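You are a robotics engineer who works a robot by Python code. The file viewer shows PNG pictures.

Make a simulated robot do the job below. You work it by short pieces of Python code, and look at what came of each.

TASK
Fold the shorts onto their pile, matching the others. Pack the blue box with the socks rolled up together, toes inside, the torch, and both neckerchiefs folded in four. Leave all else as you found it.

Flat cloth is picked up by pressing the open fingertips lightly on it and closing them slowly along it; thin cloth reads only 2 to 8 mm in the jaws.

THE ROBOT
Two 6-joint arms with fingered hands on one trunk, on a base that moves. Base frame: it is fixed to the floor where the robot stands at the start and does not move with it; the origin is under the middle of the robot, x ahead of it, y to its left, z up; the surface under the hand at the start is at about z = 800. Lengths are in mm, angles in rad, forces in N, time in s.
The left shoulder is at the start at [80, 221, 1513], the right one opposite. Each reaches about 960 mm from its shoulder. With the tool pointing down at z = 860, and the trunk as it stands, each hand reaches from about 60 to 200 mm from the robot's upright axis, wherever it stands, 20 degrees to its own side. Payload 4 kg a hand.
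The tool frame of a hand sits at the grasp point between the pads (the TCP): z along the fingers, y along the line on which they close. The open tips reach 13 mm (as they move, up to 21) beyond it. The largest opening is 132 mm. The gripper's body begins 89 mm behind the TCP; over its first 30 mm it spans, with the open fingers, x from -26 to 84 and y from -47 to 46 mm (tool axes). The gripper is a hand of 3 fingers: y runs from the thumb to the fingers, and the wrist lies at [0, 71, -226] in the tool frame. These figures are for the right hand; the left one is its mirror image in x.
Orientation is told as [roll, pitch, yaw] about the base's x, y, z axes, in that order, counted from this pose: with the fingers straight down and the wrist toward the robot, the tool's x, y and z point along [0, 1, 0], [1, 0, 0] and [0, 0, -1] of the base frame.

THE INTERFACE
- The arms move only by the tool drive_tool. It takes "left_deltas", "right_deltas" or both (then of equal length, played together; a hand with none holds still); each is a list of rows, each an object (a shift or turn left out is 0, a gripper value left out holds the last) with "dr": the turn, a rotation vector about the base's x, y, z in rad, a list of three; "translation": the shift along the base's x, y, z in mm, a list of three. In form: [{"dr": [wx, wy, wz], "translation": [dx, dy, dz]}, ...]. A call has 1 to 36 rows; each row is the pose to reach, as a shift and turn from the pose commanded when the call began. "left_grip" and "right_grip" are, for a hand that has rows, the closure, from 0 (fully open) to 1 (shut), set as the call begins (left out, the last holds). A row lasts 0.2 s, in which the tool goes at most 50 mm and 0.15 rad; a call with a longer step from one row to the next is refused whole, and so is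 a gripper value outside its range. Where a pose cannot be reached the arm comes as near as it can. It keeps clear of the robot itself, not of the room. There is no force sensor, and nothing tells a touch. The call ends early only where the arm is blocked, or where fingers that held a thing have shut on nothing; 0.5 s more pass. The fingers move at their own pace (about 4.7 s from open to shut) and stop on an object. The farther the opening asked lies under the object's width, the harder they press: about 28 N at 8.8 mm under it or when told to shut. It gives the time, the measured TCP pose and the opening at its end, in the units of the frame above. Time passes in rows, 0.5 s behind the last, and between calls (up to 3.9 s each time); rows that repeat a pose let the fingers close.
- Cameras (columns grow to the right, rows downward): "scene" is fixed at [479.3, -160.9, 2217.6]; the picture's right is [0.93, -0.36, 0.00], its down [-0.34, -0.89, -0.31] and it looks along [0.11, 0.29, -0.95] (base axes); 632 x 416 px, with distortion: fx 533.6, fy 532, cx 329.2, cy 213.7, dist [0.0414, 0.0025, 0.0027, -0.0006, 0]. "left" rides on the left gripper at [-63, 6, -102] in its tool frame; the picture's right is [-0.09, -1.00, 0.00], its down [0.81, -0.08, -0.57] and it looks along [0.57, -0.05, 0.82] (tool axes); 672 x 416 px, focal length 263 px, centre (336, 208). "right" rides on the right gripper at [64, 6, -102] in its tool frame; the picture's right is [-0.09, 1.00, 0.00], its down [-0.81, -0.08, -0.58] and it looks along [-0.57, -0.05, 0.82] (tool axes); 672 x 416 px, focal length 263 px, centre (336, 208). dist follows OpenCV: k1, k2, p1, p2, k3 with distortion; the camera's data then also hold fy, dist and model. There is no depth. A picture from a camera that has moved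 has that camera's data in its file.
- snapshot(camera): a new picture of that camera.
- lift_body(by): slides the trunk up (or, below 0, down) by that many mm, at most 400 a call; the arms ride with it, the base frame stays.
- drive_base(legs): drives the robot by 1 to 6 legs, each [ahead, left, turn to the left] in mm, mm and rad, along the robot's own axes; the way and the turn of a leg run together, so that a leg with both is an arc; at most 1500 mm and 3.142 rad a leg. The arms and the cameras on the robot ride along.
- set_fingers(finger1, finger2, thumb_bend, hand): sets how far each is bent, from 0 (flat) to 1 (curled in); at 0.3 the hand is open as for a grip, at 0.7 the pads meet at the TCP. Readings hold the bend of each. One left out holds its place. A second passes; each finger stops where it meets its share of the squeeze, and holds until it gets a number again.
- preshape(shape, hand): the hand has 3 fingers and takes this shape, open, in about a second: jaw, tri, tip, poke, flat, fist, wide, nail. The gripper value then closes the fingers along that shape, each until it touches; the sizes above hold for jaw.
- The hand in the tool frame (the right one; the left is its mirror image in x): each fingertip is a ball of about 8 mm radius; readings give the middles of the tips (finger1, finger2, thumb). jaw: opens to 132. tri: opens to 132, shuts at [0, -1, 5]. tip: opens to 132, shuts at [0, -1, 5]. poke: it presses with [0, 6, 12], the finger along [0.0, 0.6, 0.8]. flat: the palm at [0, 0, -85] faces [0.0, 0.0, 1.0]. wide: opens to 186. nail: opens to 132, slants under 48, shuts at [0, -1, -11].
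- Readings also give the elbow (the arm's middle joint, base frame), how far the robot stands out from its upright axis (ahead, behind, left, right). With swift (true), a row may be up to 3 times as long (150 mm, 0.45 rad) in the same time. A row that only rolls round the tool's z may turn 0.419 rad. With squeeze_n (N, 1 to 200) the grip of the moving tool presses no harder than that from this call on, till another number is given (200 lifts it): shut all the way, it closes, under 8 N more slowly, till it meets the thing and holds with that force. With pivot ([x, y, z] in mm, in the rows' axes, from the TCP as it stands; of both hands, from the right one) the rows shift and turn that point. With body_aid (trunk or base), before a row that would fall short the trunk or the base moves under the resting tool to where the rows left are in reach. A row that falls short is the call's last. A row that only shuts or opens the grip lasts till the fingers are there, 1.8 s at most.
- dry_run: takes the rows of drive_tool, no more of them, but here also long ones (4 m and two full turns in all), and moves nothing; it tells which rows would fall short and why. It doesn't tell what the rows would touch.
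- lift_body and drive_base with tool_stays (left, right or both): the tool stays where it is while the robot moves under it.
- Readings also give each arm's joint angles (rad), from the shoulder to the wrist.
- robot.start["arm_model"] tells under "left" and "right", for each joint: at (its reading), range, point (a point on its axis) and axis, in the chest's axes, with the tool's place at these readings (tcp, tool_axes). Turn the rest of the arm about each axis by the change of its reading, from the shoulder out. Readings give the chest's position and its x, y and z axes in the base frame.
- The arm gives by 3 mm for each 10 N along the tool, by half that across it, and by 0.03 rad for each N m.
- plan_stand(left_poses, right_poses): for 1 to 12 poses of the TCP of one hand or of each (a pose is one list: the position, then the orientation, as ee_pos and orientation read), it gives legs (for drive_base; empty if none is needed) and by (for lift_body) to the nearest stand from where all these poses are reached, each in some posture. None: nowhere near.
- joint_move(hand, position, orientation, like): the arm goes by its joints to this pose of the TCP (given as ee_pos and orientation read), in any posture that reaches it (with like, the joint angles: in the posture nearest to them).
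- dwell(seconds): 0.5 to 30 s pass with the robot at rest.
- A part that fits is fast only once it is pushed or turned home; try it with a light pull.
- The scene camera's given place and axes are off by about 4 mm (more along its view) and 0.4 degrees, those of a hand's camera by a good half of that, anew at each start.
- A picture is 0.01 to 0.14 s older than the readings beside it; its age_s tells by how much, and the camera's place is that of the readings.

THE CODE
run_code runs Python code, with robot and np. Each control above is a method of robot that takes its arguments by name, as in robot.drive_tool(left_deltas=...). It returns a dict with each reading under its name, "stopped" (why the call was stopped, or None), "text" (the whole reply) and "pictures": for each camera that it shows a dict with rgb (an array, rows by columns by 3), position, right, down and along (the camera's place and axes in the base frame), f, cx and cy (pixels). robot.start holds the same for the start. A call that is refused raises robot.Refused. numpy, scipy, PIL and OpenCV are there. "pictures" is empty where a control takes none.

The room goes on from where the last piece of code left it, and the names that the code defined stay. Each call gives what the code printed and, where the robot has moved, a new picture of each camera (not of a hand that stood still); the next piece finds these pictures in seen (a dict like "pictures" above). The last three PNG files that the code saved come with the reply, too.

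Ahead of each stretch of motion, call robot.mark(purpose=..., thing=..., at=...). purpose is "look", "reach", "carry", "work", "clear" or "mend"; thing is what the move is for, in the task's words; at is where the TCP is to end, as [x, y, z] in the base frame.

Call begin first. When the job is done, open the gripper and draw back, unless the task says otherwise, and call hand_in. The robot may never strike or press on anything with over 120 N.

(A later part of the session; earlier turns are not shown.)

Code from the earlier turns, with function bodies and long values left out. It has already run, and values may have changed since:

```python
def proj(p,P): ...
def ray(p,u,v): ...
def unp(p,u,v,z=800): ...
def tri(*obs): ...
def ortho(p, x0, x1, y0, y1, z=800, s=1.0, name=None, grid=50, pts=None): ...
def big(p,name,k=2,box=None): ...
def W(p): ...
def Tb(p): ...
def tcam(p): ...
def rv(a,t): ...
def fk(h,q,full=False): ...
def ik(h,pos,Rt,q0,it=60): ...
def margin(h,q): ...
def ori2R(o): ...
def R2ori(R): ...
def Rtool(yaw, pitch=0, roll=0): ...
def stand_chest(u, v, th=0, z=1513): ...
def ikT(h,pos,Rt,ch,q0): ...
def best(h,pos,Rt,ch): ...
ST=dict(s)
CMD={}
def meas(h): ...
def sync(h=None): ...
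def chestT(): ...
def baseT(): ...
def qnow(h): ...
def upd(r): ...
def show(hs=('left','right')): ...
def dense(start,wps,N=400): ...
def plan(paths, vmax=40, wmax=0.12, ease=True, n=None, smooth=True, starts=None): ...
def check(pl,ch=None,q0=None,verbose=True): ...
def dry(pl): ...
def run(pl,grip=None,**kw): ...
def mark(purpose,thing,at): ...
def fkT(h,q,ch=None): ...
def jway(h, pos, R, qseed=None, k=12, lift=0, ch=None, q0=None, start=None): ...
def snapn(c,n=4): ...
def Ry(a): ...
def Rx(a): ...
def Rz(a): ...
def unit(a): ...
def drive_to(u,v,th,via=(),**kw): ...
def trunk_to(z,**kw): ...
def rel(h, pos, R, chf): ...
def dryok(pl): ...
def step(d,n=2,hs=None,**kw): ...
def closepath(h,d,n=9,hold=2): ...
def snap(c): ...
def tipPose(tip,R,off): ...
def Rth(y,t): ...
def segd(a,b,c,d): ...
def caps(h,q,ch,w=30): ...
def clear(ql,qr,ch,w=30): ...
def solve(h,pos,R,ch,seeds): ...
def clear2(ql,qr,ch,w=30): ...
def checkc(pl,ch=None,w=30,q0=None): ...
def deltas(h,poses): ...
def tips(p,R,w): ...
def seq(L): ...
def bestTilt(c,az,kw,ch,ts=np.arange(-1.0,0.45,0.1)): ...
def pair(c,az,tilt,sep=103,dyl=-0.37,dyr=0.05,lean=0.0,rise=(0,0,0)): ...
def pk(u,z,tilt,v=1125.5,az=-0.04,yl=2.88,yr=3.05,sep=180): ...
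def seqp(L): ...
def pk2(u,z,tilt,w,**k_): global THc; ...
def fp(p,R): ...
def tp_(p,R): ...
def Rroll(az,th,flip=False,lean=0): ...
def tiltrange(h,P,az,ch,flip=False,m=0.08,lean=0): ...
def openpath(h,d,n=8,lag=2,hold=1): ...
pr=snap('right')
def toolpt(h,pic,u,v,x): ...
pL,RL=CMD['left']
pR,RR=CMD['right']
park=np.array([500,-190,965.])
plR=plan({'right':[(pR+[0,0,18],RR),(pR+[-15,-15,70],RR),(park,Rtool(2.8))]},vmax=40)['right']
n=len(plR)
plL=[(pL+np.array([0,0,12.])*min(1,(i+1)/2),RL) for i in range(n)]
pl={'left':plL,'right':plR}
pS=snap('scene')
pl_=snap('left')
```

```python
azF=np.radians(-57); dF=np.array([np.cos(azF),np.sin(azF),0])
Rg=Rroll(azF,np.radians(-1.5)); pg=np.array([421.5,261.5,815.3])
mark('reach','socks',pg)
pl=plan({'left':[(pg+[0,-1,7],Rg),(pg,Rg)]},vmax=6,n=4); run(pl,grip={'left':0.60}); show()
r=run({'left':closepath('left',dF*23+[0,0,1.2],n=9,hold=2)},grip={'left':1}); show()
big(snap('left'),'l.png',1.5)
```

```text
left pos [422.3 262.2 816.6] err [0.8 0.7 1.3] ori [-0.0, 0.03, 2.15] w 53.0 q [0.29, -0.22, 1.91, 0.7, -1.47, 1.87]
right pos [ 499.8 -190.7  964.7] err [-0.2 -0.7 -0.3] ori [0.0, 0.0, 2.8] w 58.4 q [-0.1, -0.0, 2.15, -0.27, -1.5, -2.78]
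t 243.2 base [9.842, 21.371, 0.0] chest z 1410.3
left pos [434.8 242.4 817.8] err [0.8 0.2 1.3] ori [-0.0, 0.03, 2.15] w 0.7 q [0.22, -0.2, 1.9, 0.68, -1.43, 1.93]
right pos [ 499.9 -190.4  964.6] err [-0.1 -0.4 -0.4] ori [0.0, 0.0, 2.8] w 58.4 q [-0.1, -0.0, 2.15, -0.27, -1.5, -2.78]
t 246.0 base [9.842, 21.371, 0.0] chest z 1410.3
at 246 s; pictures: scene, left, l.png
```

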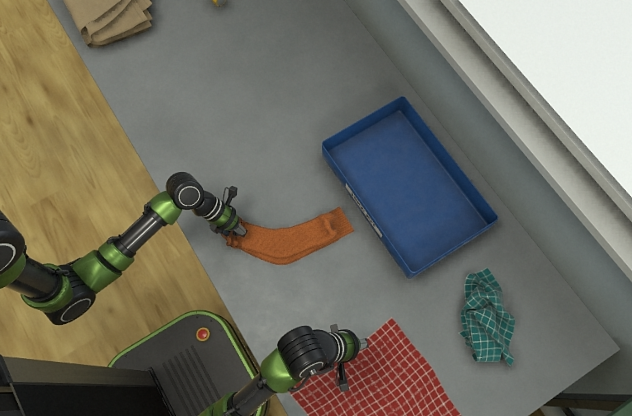

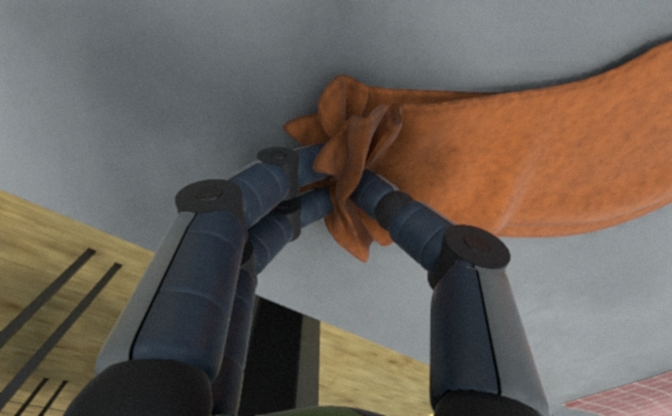

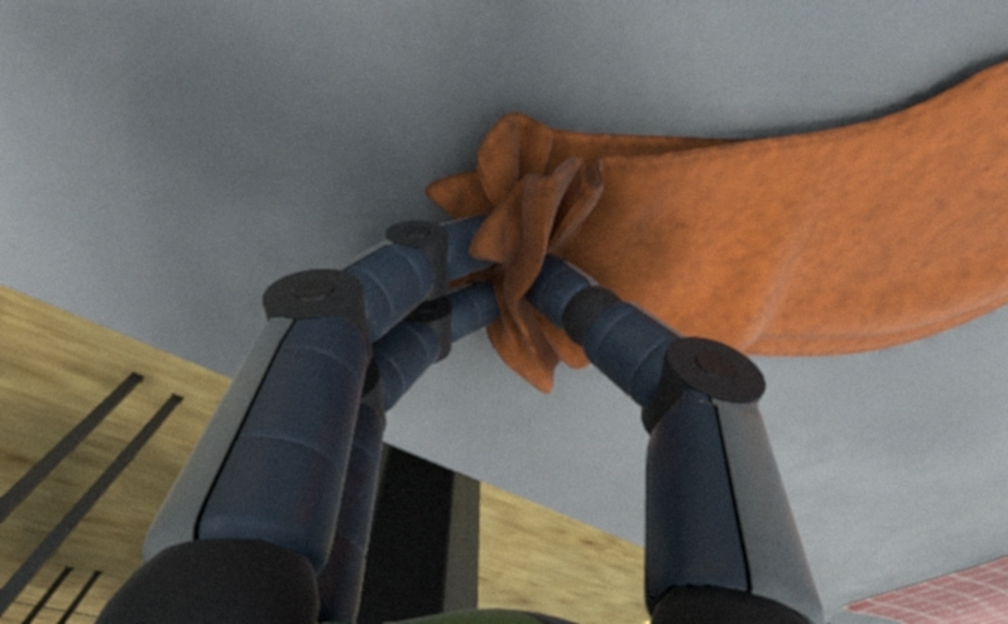

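```python
p0,_=CMD['left']; Z=np.array([0,0,1.])
wp=[(p0+dF*8+Z*12,Rroll(azF,np.radians(10))),(p0+dF*24+Z*24,Rroll(azF,np.radians(36))),(p0+dF*42+Z*19,Rroll(azF,np.radians(58))),(p0+dF*47+Z*14.5,Rroll(azF,np.radians(60)))]
mark('work','socks',wp[-1][0])
pl=plan({'left':wp},vmax=10,wmax=0.11); check(pl); checkc(pl); assert dryok(pl)
run(pl); show()
pS=snap('scene'); pl_=snap('left'); big(pl_,'l.png',1.5); big(pS,'s.png',5,(180,170,380,310)); big(snap('right'),'r.png',3,(270,220,600,416))
```

```text
left rows 12 min margin 0.22 at 10 max dq 0.13 err 0.0001 q end [-0.36, 0.32, 1.18, -0.21, -1.78, 2.49] low elbow [  84.5  242.  1033.8]
clear (170, 'wrist', 'hand', 11)
left pos [459.8 202.8 831.5] err [0.1 0.  0.5] ori [-0.0, -1.05, 2.15] w 1.6 q [-0.36, 0.3, 1.22, -0.21, -1.79, 2.49]
right pos [ 500.  -190.9  964.6] err [ 0.  -0.9 -0.4] ori [0.0, 0.0, 2.8] w 58.4 q [-0.1, -0.0, 2.15, -0.27, -1.5, -2.78]
t 248.9 base [9.842, 21.371, 0.0] chest z 1410.3
at 249 s; pictures: scene, left, l.png, s.png, r.png
```

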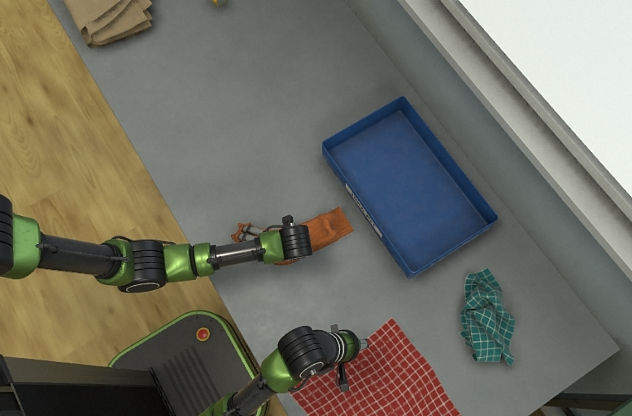

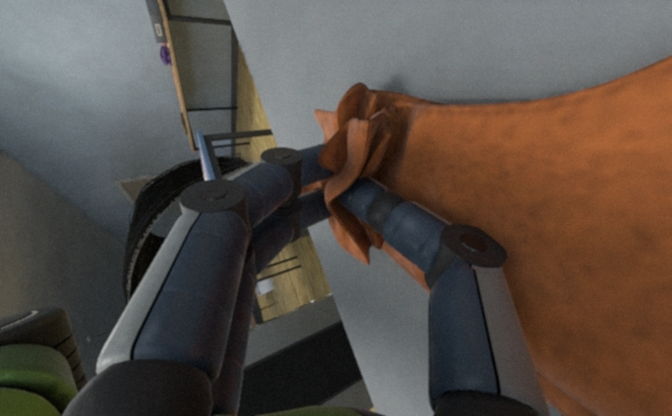

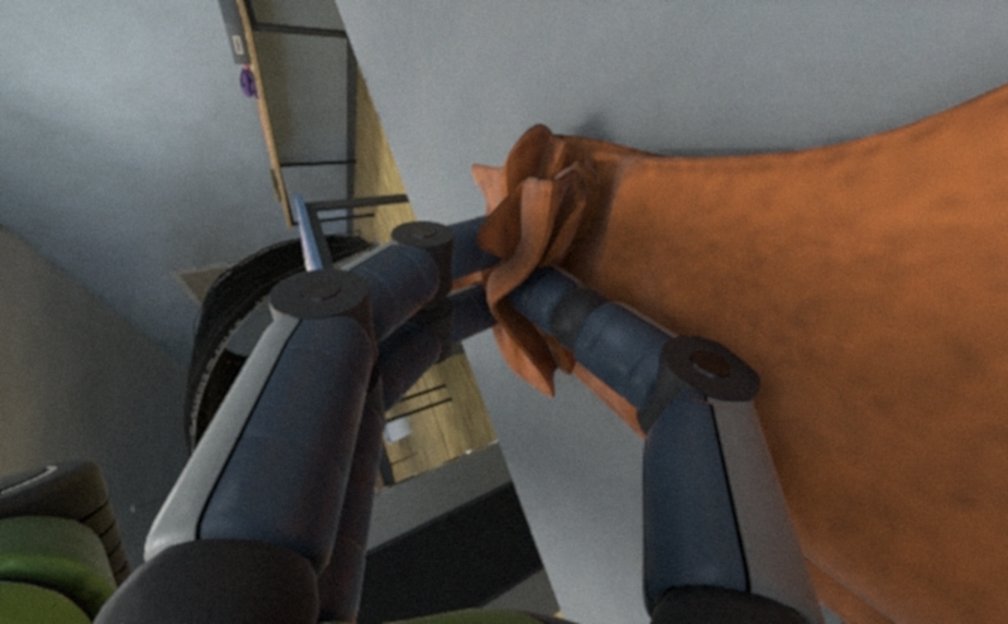

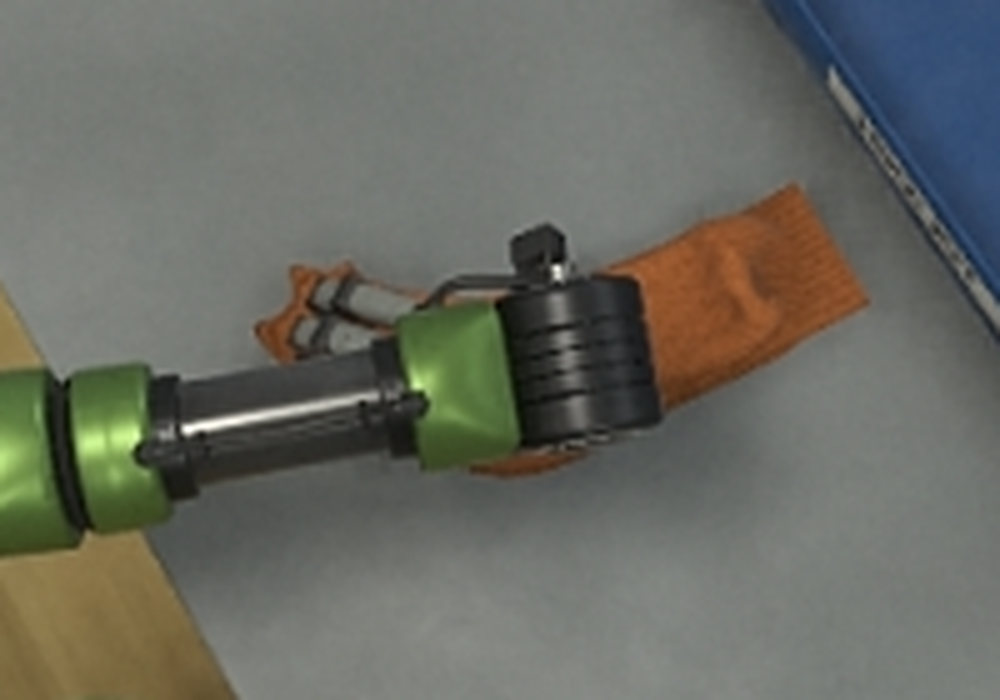

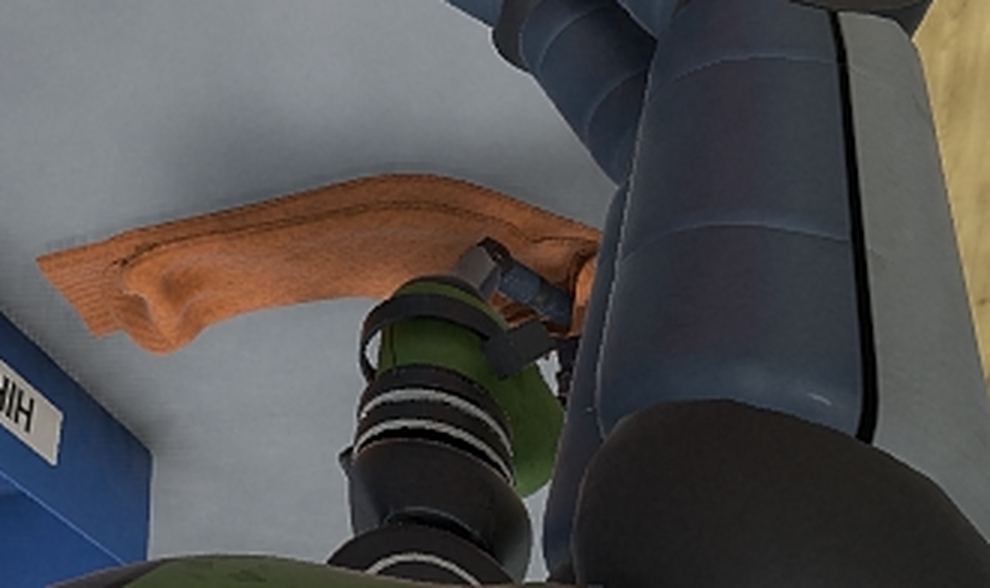

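```python
nF=np.array([-dF[1],dF[0],0])
def sn(P): 
    P=np.array(P); return np.round([(P-[403,291,0])@dF,(P-[403,291,0])@nF,P[2]],1)
print('tcp',sn(meas('left')[0]),'tips',[sn(t) for t in tips(*meas('left'),1)])
big(pl_,'l.png',5,(280,50,480,280))
for uv in[(367,90),(400,98),(440,104)]:
    print(uv,[sn(unp(pl_,*uv,z)) for z in(803,812,822)])
ortho(pS,330,600,80,350,z=825,s=3,name='o.png')
```

```text
tcp [104.9  -0.4 831.5] tips [array([ 96.3, -12.5, 835.8]), array([ 96.3,  11.5, 835.8]), array([105.8,  -0.4, 821.4])]
(367, 90) [array([ 79.3,  37.7, 803. ]), array([ 91. ,  40.4, 812. ]), array([104.1,  43.4, 822. ])]
(400, 98) [array([103. ,  39.7, 803. ]), array([112.3,  42.2, 812. ]), array([122.6,  45. , 822. ])]
(440, 104) [array([124.1,  42.6, 803. ]), array([131.1,  44.8, 812. ]), array([139. ,  47.2, 822. ])]
at 249 s; pictures: l.png, o.png
```

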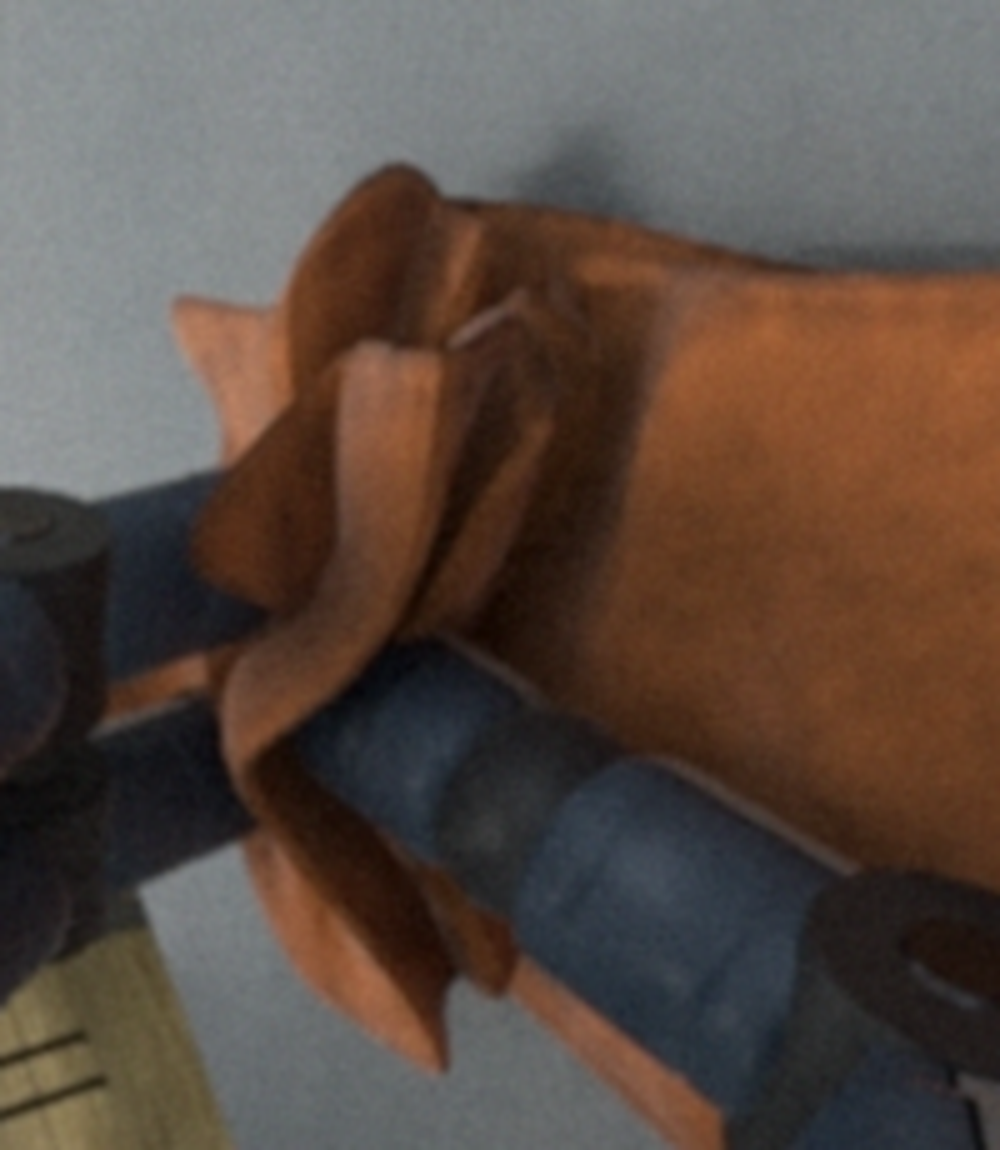

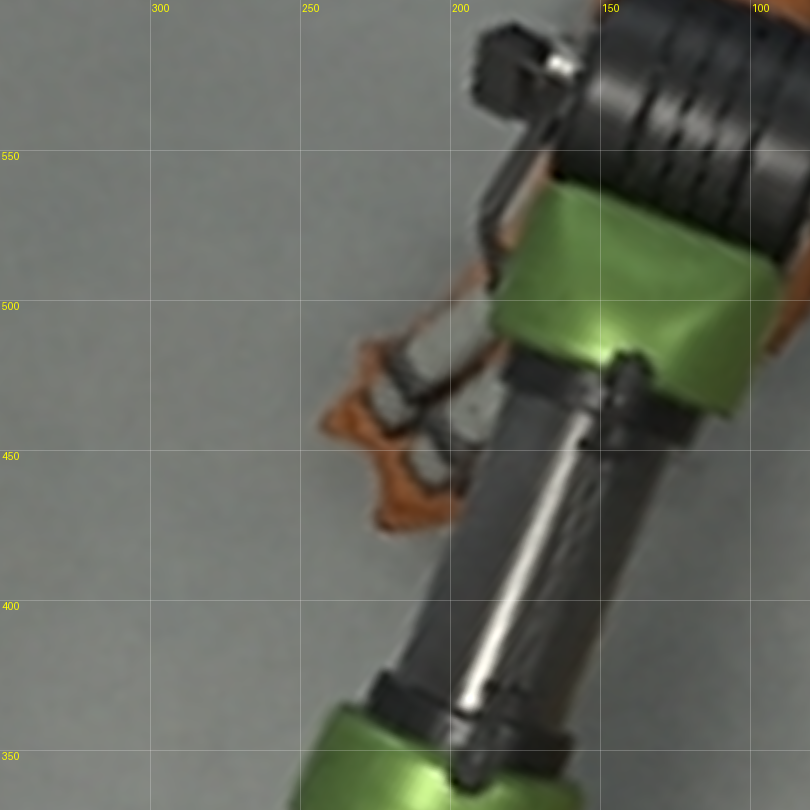

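```python
O_=np.array([403,291,0.])
def SP(s,z,n=0): return O_+dF*s+nF*n+Z*z
mark('work','socks',SP(131,828))
R56=Rroll(azF,np.radians(57))
pl=plan({'left':[(SP(120,831),Rroll(azF,np.radians(59))),(SP(131,828.5),R56)]},vmax=8); run(pl)
# open with the thumb still, then slide the thumb out forward
yv=R56[:,1]; p1=CMD['left'][0]
rows=[(p1+yv*x,R56) for x in (0,2,5,8,11,13)]
run({'left':rows},grip={'left':0.80}); show()
big(snap('left'),'l0.png',1.5)
p2=CMD['left'][0]
mark('clear','socks',SP(125,880))
wp=[(p2+dF*16+Z*3,R56),(p2+dF*32+Z*16,Rroll(azF,np.radians(50))),(SP(150,880),Rroll(azF,np.radians(25))),(SP(122,882),Rroll(azF,np.radians(-12)))]
pl=plan({'left':wp},vmax=14,wmax=0.13); check(pl); assert dryok(pl)
run(pl,grip={'left':0.45}); show()
pS=snap('scene'); pl_=snap('left'); big(pl_,'l.png',1.5); big(pS,'s.png',5,(180,170,380,310))
```

```text
left pos [470.7 187.4 839.3] err [ 0.2  0.3 -0.1] ori [-0.0, -0.99, 2.15] w 19.0 q [-0.37, 0.32, 1.24, -0.18, -1.79, 2.5]
right pos [ 500.2 -191.   964.5] err [ 0.2 -1.  -0.5] ori [0.0, 0.0, 2.8] w 58.4 q [-0.1, -0.0, 2.15, -0.27, -1.5, -2.78]
t 252.7 base [9.842, 21.371, 0.0] chest z 1410.2
left rows 13 min margin 0.23 at 0 max dq 0.15 err 0.0001 q end [0.14, -0.15, 1.99, 0.81, -1.41, 2.05] low elbow [  91.6  241.6 1033.8]
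left pos [469.5 189.6 881.6] err [ 0.1  0.9 -0.4] ori [0.0, 0.21, 2.15] w 72.9 q [0.15, -0.16, 2.0, 0.81, -1.41, 2.05]
right pos [ 500.6 -190.5  964.8] err [ 0.6 -0.5 -0.2] ori [0.0, 0.0, 2.8] w 58.4 q [-0.1, 0.0, 2.15, -0.28, -1.5, -2.78]
t 256.5 base [9.842, 21.371, 0.0] chest z 1410.3
at 257 s; pictures: scene, left, l0.png, l.png, s.png
```

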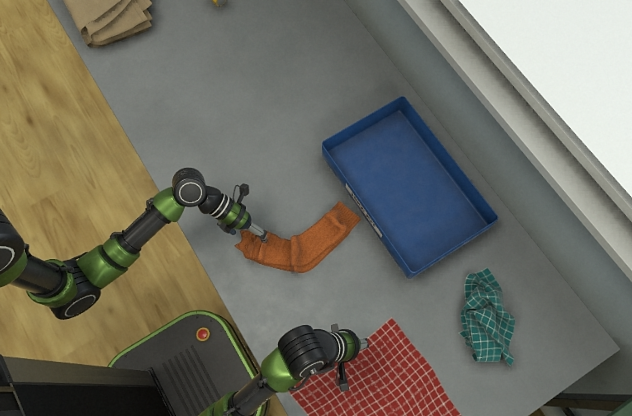

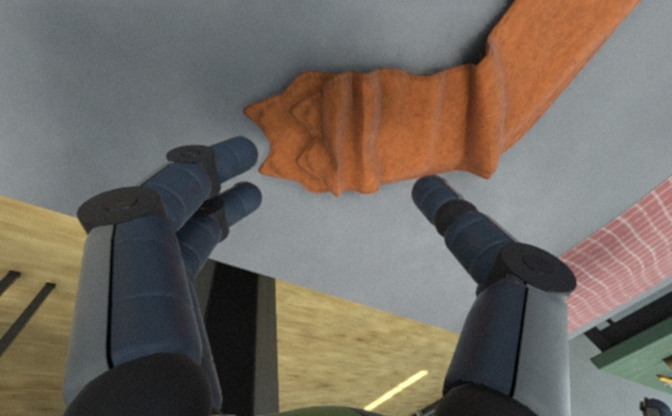

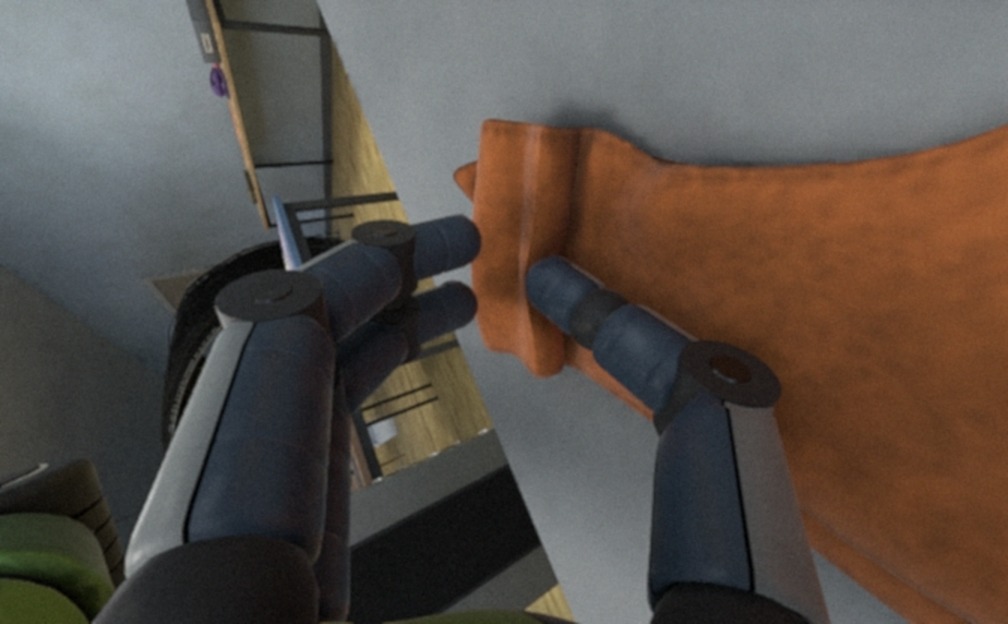

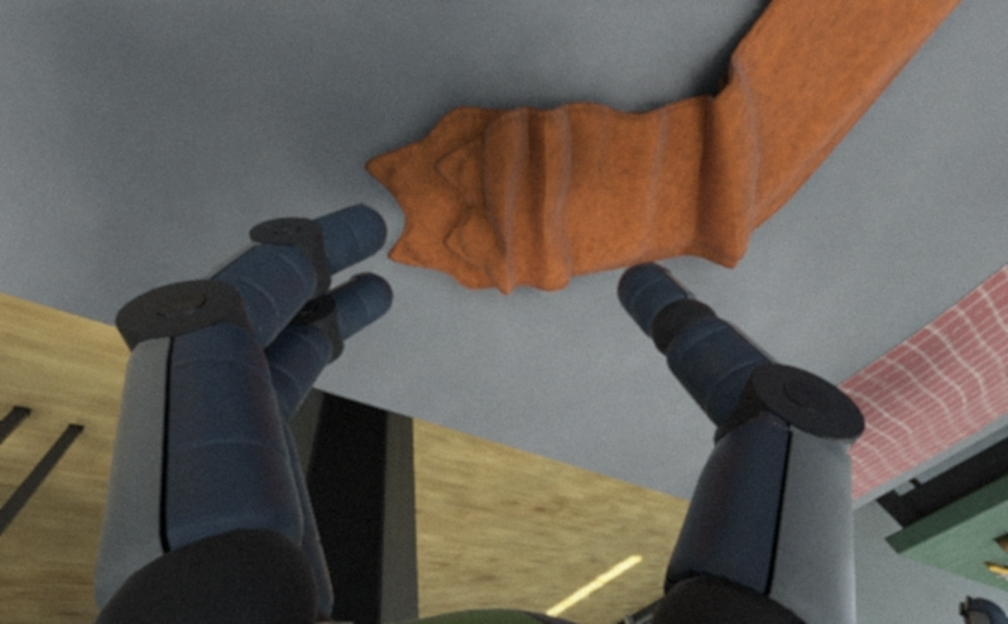

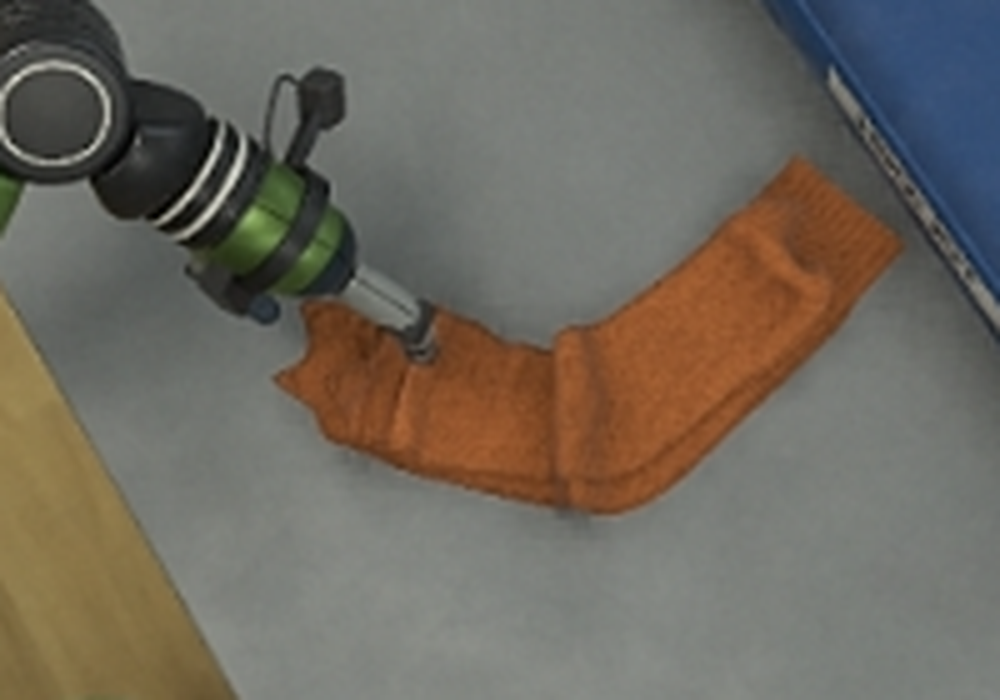

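```python
pr=snap('right'); pl_=snap('left'); pS=snap('scene')
big(pr,'r.png',5,(260,240,500,360)); big(pl_,'l.png',3,(230,0,660,230))
ortho(pS,350,800,0,350,z=804,s=2.4,name='o.png')
```

```text
at 257 s; pictures: r.png, l.png, o.png
```

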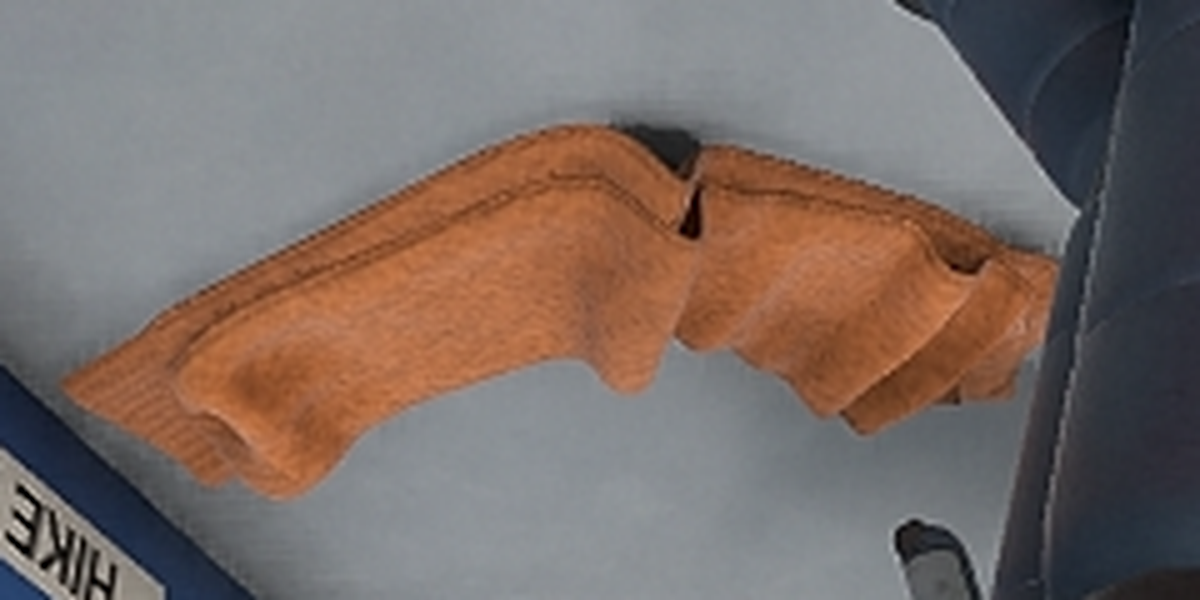

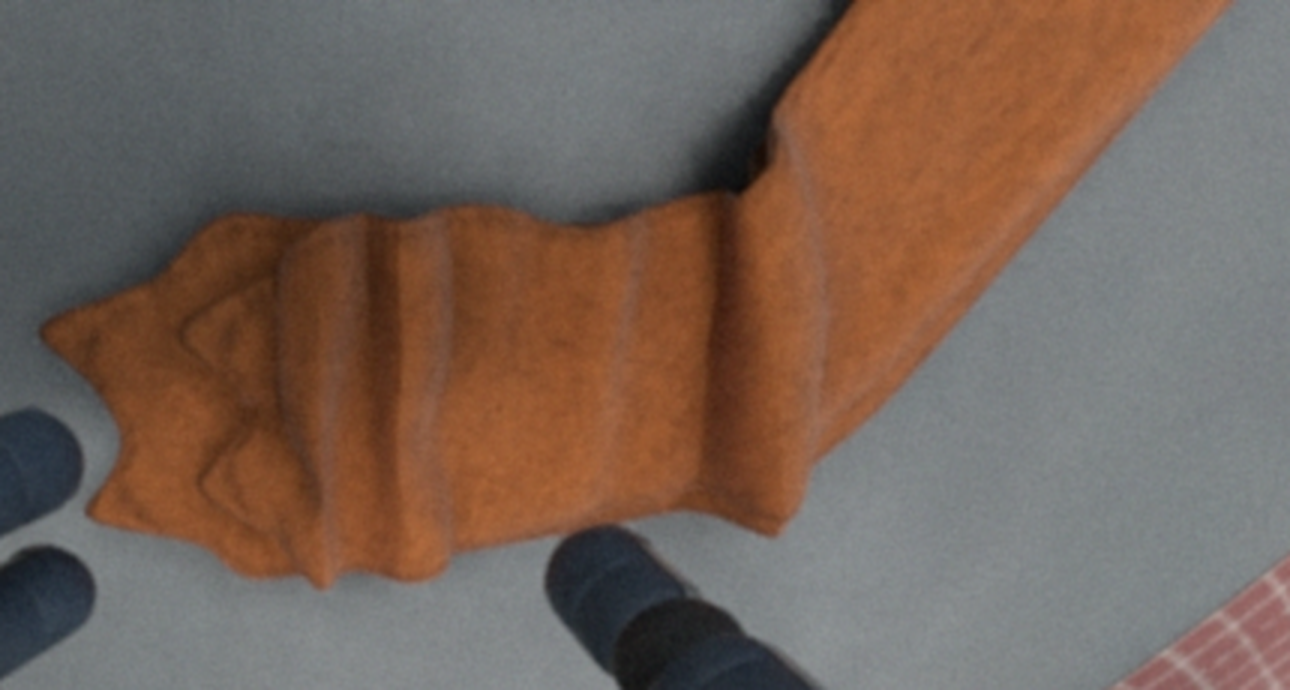

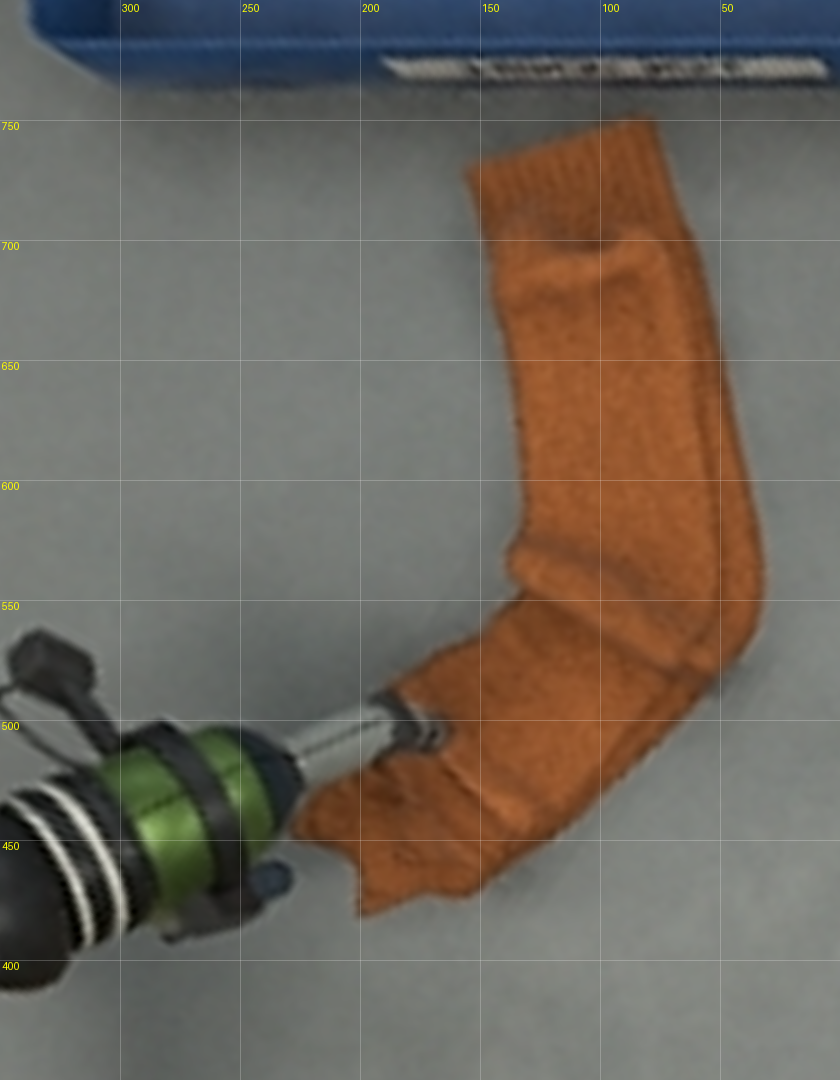

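```python
ortho(pl_,380,600,30,260,z=804,s=4,name='o2.png',grid=25)
for nm,uv in dict(spikeL=(244,110),spikeR=(260,171),notch=(270,143),Bnotch=(311,136),ridge1=(340,130),ridge2=(376,128)).items():
    print(nm,[unp(pl_,*uv,z).round(0) for z in(803,815)])
for (u,v,th,z) in [(10,21,0,1410),(10,21,0,1350),(10,150,0,1410),(10,250,0,1410)]:
    ch=stand_chest(u,v,th,z)
    print((u,v,th,z),[tiltrange('right',np.array(P,float),np.radians(az),ch) for P,az in(([460,185,818],118),([480,-100,830],100),([470,-30,830],100),([455,40,835],80),([520,110,840],50),([600,200,840],47))])
for zc in(1410,1510,1600):
    ch=stand_chest(10,21,0,zc)
    print(zc,[tiltrange('right',np.array(P,float),np.radians(az),ch) for P,az in(([560,130,1175],110),([600,200,1175],100),([600,200,1100],100))])
    for t in(0,-20,-40,-60): print('   ',t,[round(best('right',np.array(P,float),Rroll(np.radians(az),np.radians(t)),ch)[0],2) for P,az in(([560,130,1175],110),([600,200,1175],100),([600,200,1175],85))])
```

```text
spikeL [array([458., 233., 803.]), array([461., 234., 815.])]
spikeR [array([426., 204., 803.]), array([431., 207., 815.])]
notch [array([448., 209., 803.]), array([452., 211., 815.])]
Bnotch [array([468., 188., 803.]), array([470., 192., 815.])]
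ridge1 [array([483., 174., 803.]), array([484., 178., 815.])]
ridge2 [array([499., 152., 803.]), array([500., 159., 815.])]
(10, 21, 0, 1410) [(-50, 55), (-35, 90), (-60, 85), (-85, 65), (-80, 30), (-40, 0)]
(10, 21, 0, 1350) [(-65, 65), (-20, 90), (-60, 90), (-90, 75), (-85, 30), None]
(10, 150, 0, 1410) [(-50, 80), None, (-10, 90), (-70, 85), (-90, 55), (-85, 30)]
(10, 250, 0, 1410) [(-15, 90), None, None, (-45, 90), (-90, 65), (-85, 40)]
1410 [None, (-90, 10), (-90, 45)]
    0 [-0.08, 0.15, 0.23]
    -20 [0.09, 0.31, 0.44]
    -40 [0.26, 0.49, 0.66]
    -60 [0.38, 0.62, 0.89]
1510 [None, (-90, 45), (-75, 40)]
    0 [0.06, 0.3, 0.4]
    -20 [0.18, 0.43, 0.58]
    -40 [0.29, 0.55, 0.78]
    -60 [0.33, 0.59, 0.89]
1600 [(-75, 75), (-75, 35), (-55, 25)]
    0 [0.21, 0.46, 0.58]
    -20 [0.29, 0.55, 0.73]
    -40 [0.32, 0.6, 0.86]
    -60 [0.28, 0.54, 0.85]
at 257 s; pictures: o2.png
```

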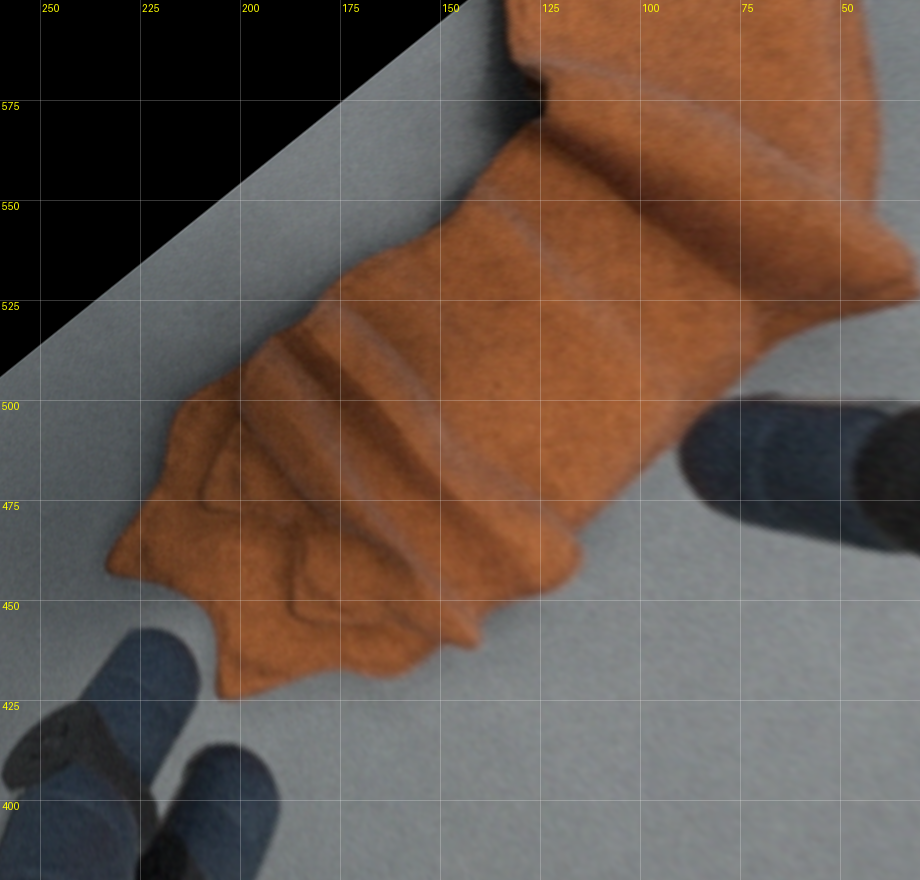

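```python
azT=np.radians(132); dT=np.array([np.cos(azT),np.sin(azT),0])   # from fingers to thumb
N0=np.array([448,209,0.]); w0=72
pg=N0-dT*(2+w0/2+8.7); pg[2]=815.5
Rg=Rroll(azT,np.radians(2.0))
mg,qg=best('right',pg+[0,0,45],Rg,chestT()); print(pg,mg,qg,tips(pg,Rg,w0))
wR=jway('right',pg+[0,0,60],Rg,qseed=qg,k=10,lift=30)+[(pg+[0,0,26],Rg)]
pL,RL=CMD['left']; parkL=(np.array([400,470,990.]),Rroll(azF,np.radians(-5)))
plR=plan({'right':wR},vmax=42,wmax=0.14)['right']; n=len(plR)
plL=plan({'left':[(pL+[-10,40,40],RL),parkL]},vmax=40)['left']; plL=plL+[plL[-1]]*(n-len(plL))
pl={'left':plL,'right':plR}; check(pl); checkc(pl,w=70); print(dryok(pl))
```

```text
[479.2 174.3 815.5] 0.30343629295267993 [-0.6  0.5  1.2  0.7 -1.7  1.6] [[517.4 149.9 811.7]
 [499.5 133.8 811.7]
 [449.5 207.4 809.6]]
left rows 33 min margin -0.16 at 9 max dq 0.11 err 0.0000 q end [0.86, 0.16, 2.0, 0.96, -2.16, 1.86] low elbow [  82.7  240.5 1033.8]
right rows 33 min margin 0.26 at 29 max dq 0.15 err 0.0000 q end [-0.65, 0.46, 1.15, 0.66, -1.66, 1.53] low elbow [ 131.2 -195.  1036.6]
clear (188, 'th1', 'hand', 30)
left hand would fall short: row 7, 8, 9, 10, 11, 12, 13, 14, 15, 16, 17, 18, 19, 20, 21, 22, 23, 24, 25, 26, 27, 28, 29, 30, 31, 32, 33 (row 7: joint 5 at its end (1 is at the shoulder); short by 11.0 mm and 0.017 rad; the last pose is in reach with the trunk moved by 100.0 mm; with body_aid the robot looks for a place from which the rows are in reach)
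left fingertips at the last pose, as now bent (base frame): [[277.0, 580.0, 980.0], [260.0, 563.0, 981.0], [331.0, 508.0, 990.0]]
right fingertips at the last pose, as now bent (base frame): [[473.0, 253.0, 837.0], [459.0, 233.0, 837.0], [405.0, 288.0, 836.0]]
False
at 257 s; pictures: scene
```

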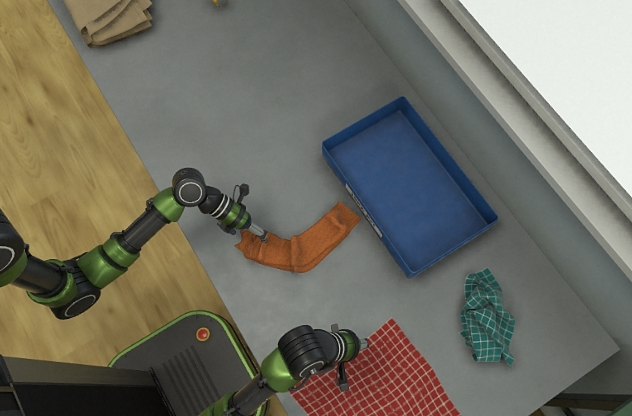

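```python
parkL=(np.array([450,480,950.]),Rtool(2.75))
plL=plan({'left':[(pL+[-8,50,35],RL),parkL]},vmax=35)['left']; plL=plL+[plL[-1]]*(n-len(plL))
pl={'left':plL,'right':plR}; check(pl); checkc(pl,w=70); assert dryok(pl)
mark('mend','socks',pg+[0,0,26])
run(pl,grip={'right':1-w0/132}); show()
pr=snap('right'); big(pr,'r.png',1.5); ortho(pr,380,600,60,280,z=806,s=4,name='o2.png',grid=25,pts=tips(pg,Rg,w0))
```

```text
left rows 33 min margin 0.30 at 8 max dq 0.08 err 0.0000 q end [0.73, 0.12, 1.96, 0.62, -1.7, 2.23] low elbow [  86.7  241.8 1033.8]
right rows 33 min margin 0.26 at 29 max dq 0.15 err 0.0000 q end [-0.65, 0.46, 1.15, 0.66, -1.66, 1.53] low elbow [ 131.2 -195.  1036.6]
clear (205, 'th1', 'cam', 30)
left pos [449.9 480.7 949.9] err [-0.1  0.7 -0.1] ori [-0.0, 0.0, 2.75] w 72.9 q [0.74, 0.1, 1.98, 0.63, -1.7, 2.22]
right pos [479.6 174.1 840.9] err [ 0.4 -0.2 -0.6] ori [-0.0, -0.04, -0.84] w 71.8 q [-0.65, 0.45, 1.18, 0.66, -1.67, 1.54]
t 264.3 base [9.842, 21.371, 0.0] chest z 1410.3
at 264 s; pictures: scene, right, left, r.png, o2.png
```

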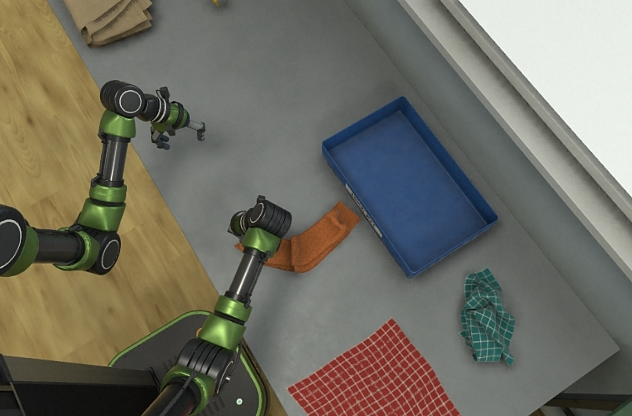

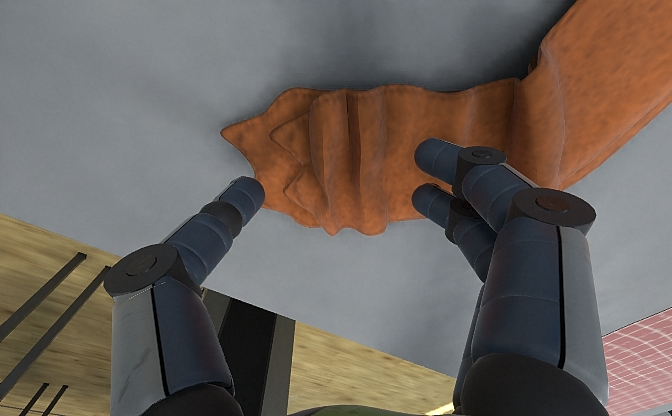

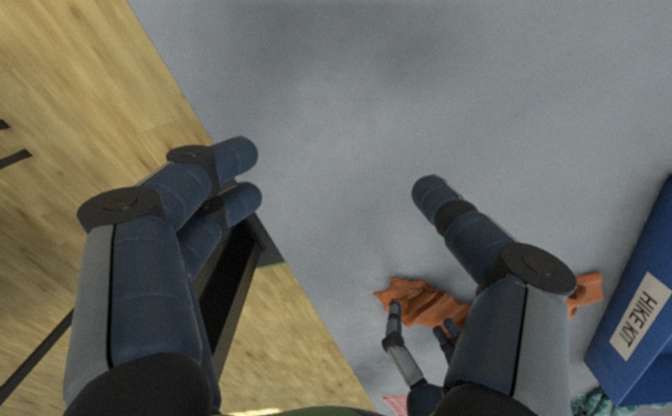

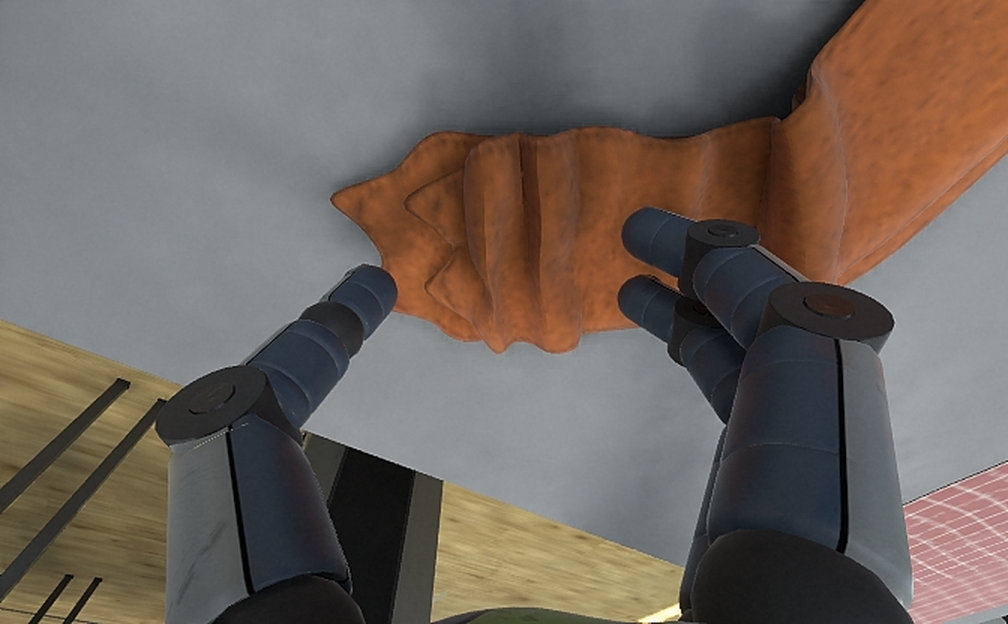

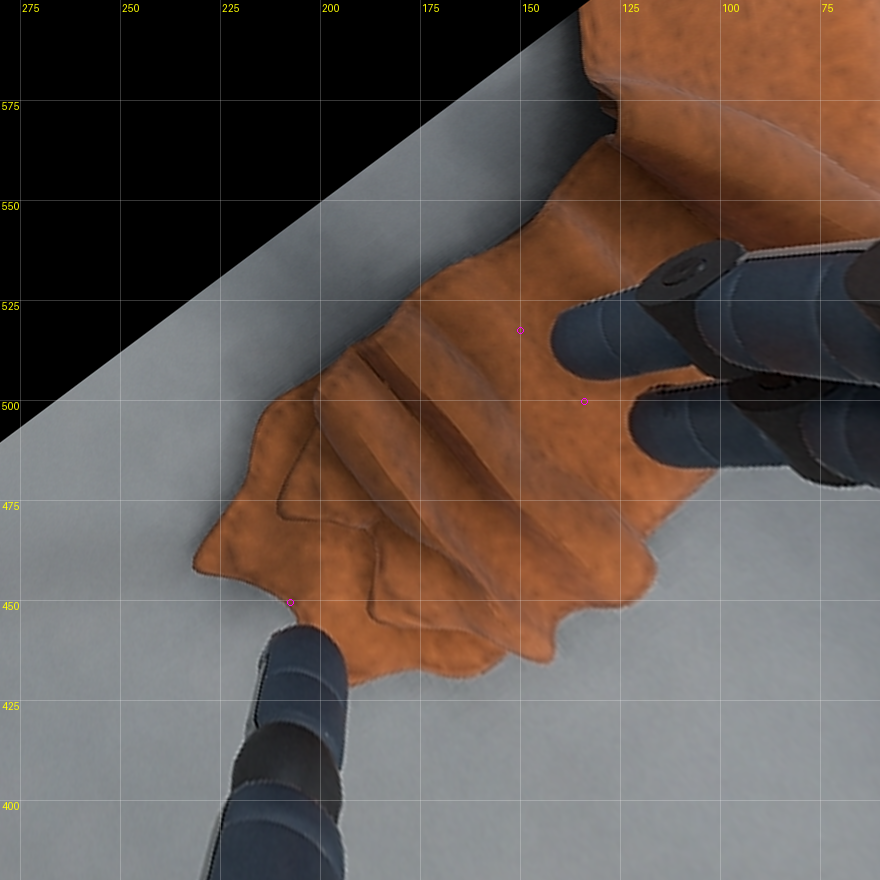

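```python
pg2=pg-dT*3
mark('reach','socks',pg2)
run(plan({'right':[(pg2+[0,0,8],Rg),(pg2,Rg)]},vmax=10,n=4)); show()
run({'right':closepath('right',-dT*33+[0,0,1.0],n=13,hold=2)},grip={'right':1}); show()
pr=snap('right'); big(pr,'r.png',3,(200,40,520,300))
```

```text
left pos [450.2 480.8 950.1] err [0.2 0.8 0.1] ori [-0.0, 0.0, 2.75] w 72.9 q [0.74, 0.11, 1.98, 0.63, -1.7, 2.22]
right pos [482.3 172.  816.9] err [ 1.  -0.1  1.4] ori [-0.0, -0.03, -0.84] w 71.9 q [-0.64, 0.46, 1.09, 0.66, -1.61, 1.48]
t 265.3 base [9.842, 21.371, 0.0] chest z 1410.3
left pos [450.3 480.9 949.9] err [ 0.3  0.9 -0.1] ori [-0.0, 0.0, 2.75] w 72.9 q [0.74, 0.11, 1.98, 0.63, -1.7, 2.22]
right pos [504.2 147.3 817.8] err [ 0.9 -0.3  1.3] ori [-0.0, -0.04, -0.84] w 0.0 q [-0.58, 0.47, 1.07, 0.65, -1.64, 1.44]
t 268.9 base [9.842, 21.371, 0.0] chest z 1410.2
at 269 s; pictures: scene, right, r.png
```

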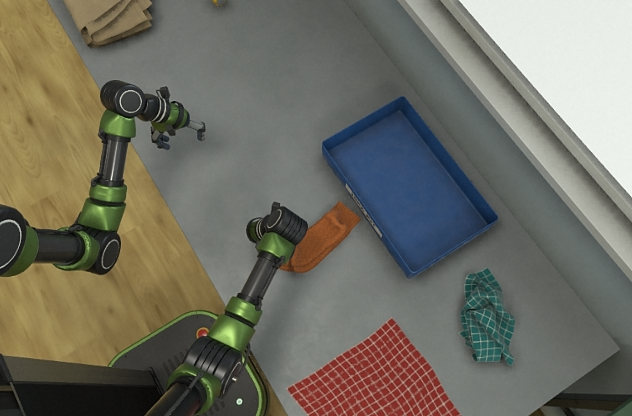

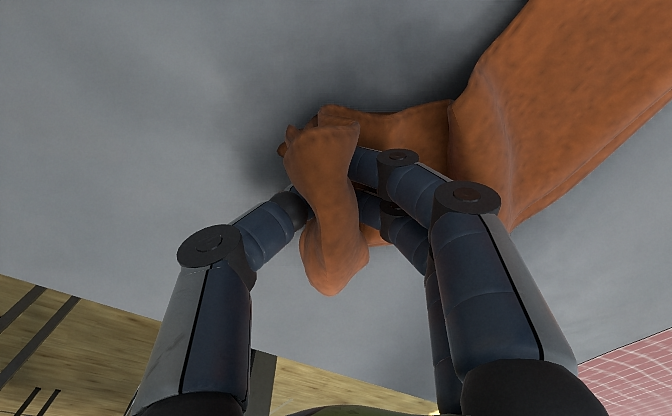

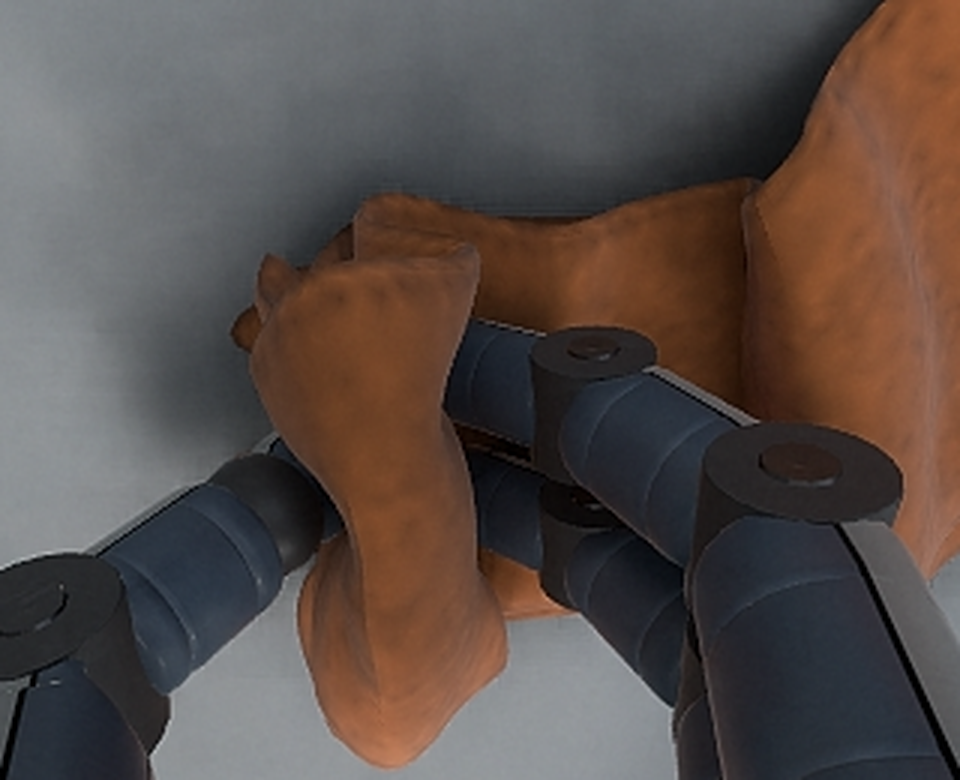

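```python
p0,R0_=CMD['right']
D=np.radians
wp=[(p0+[6,-5,45],Rg),(np.array([555,135,990.]),Rroll(D(125),D(-15))),(np.array([580,170,1120.]),Rroll(D(112),D(-28))),(np.array([560,240,1180.]),Rroll(D(100),D(-28)))]
pl=plan({'right':wp},vmax=28); check(pl); checkc(pl); assert dryok(pl)
mark('mend','socks',wp[-1][0])
run(pl); show()
pS=snap('scene'); pl_=snap('left'); big(pl_,'l.png',1.5); big(pS,'s.png',4,(170,110,430,330)); big(snap('right'),'r.png',1.5)
```

```text
right rows 17 min margin 0.11 at 7 max dq 0.08 err 0.0000 q end [-0.5, 0.75, 1.5, 1.08, -1.58, 2.31] low elbow [ 259.4  -87.6 1095.2]
clear (211, 'hand', 'th2', 16)
left pos [450.4 480.7 950. ] err [0.4 0.7 0. ] ori [-0.0, 0.0, 2.75] w 72.9 q [0.74, 0.1, 1.98, 0.63, -1.7, 2.22]
right pos [ 561.2  240.  1179.6] err [ 1.2 -0.  -0.4] ori [0.0, 0.49, -1.39] w 0.0 q [-0.5, 0.74, 1.53, 1.08, -1.58, 2.32]
t 272.9 base [9.842, 21.371, 0.0] chest z 1410.2
at 274 s; pictures: scene, right, l.png, s.png, r.png
```

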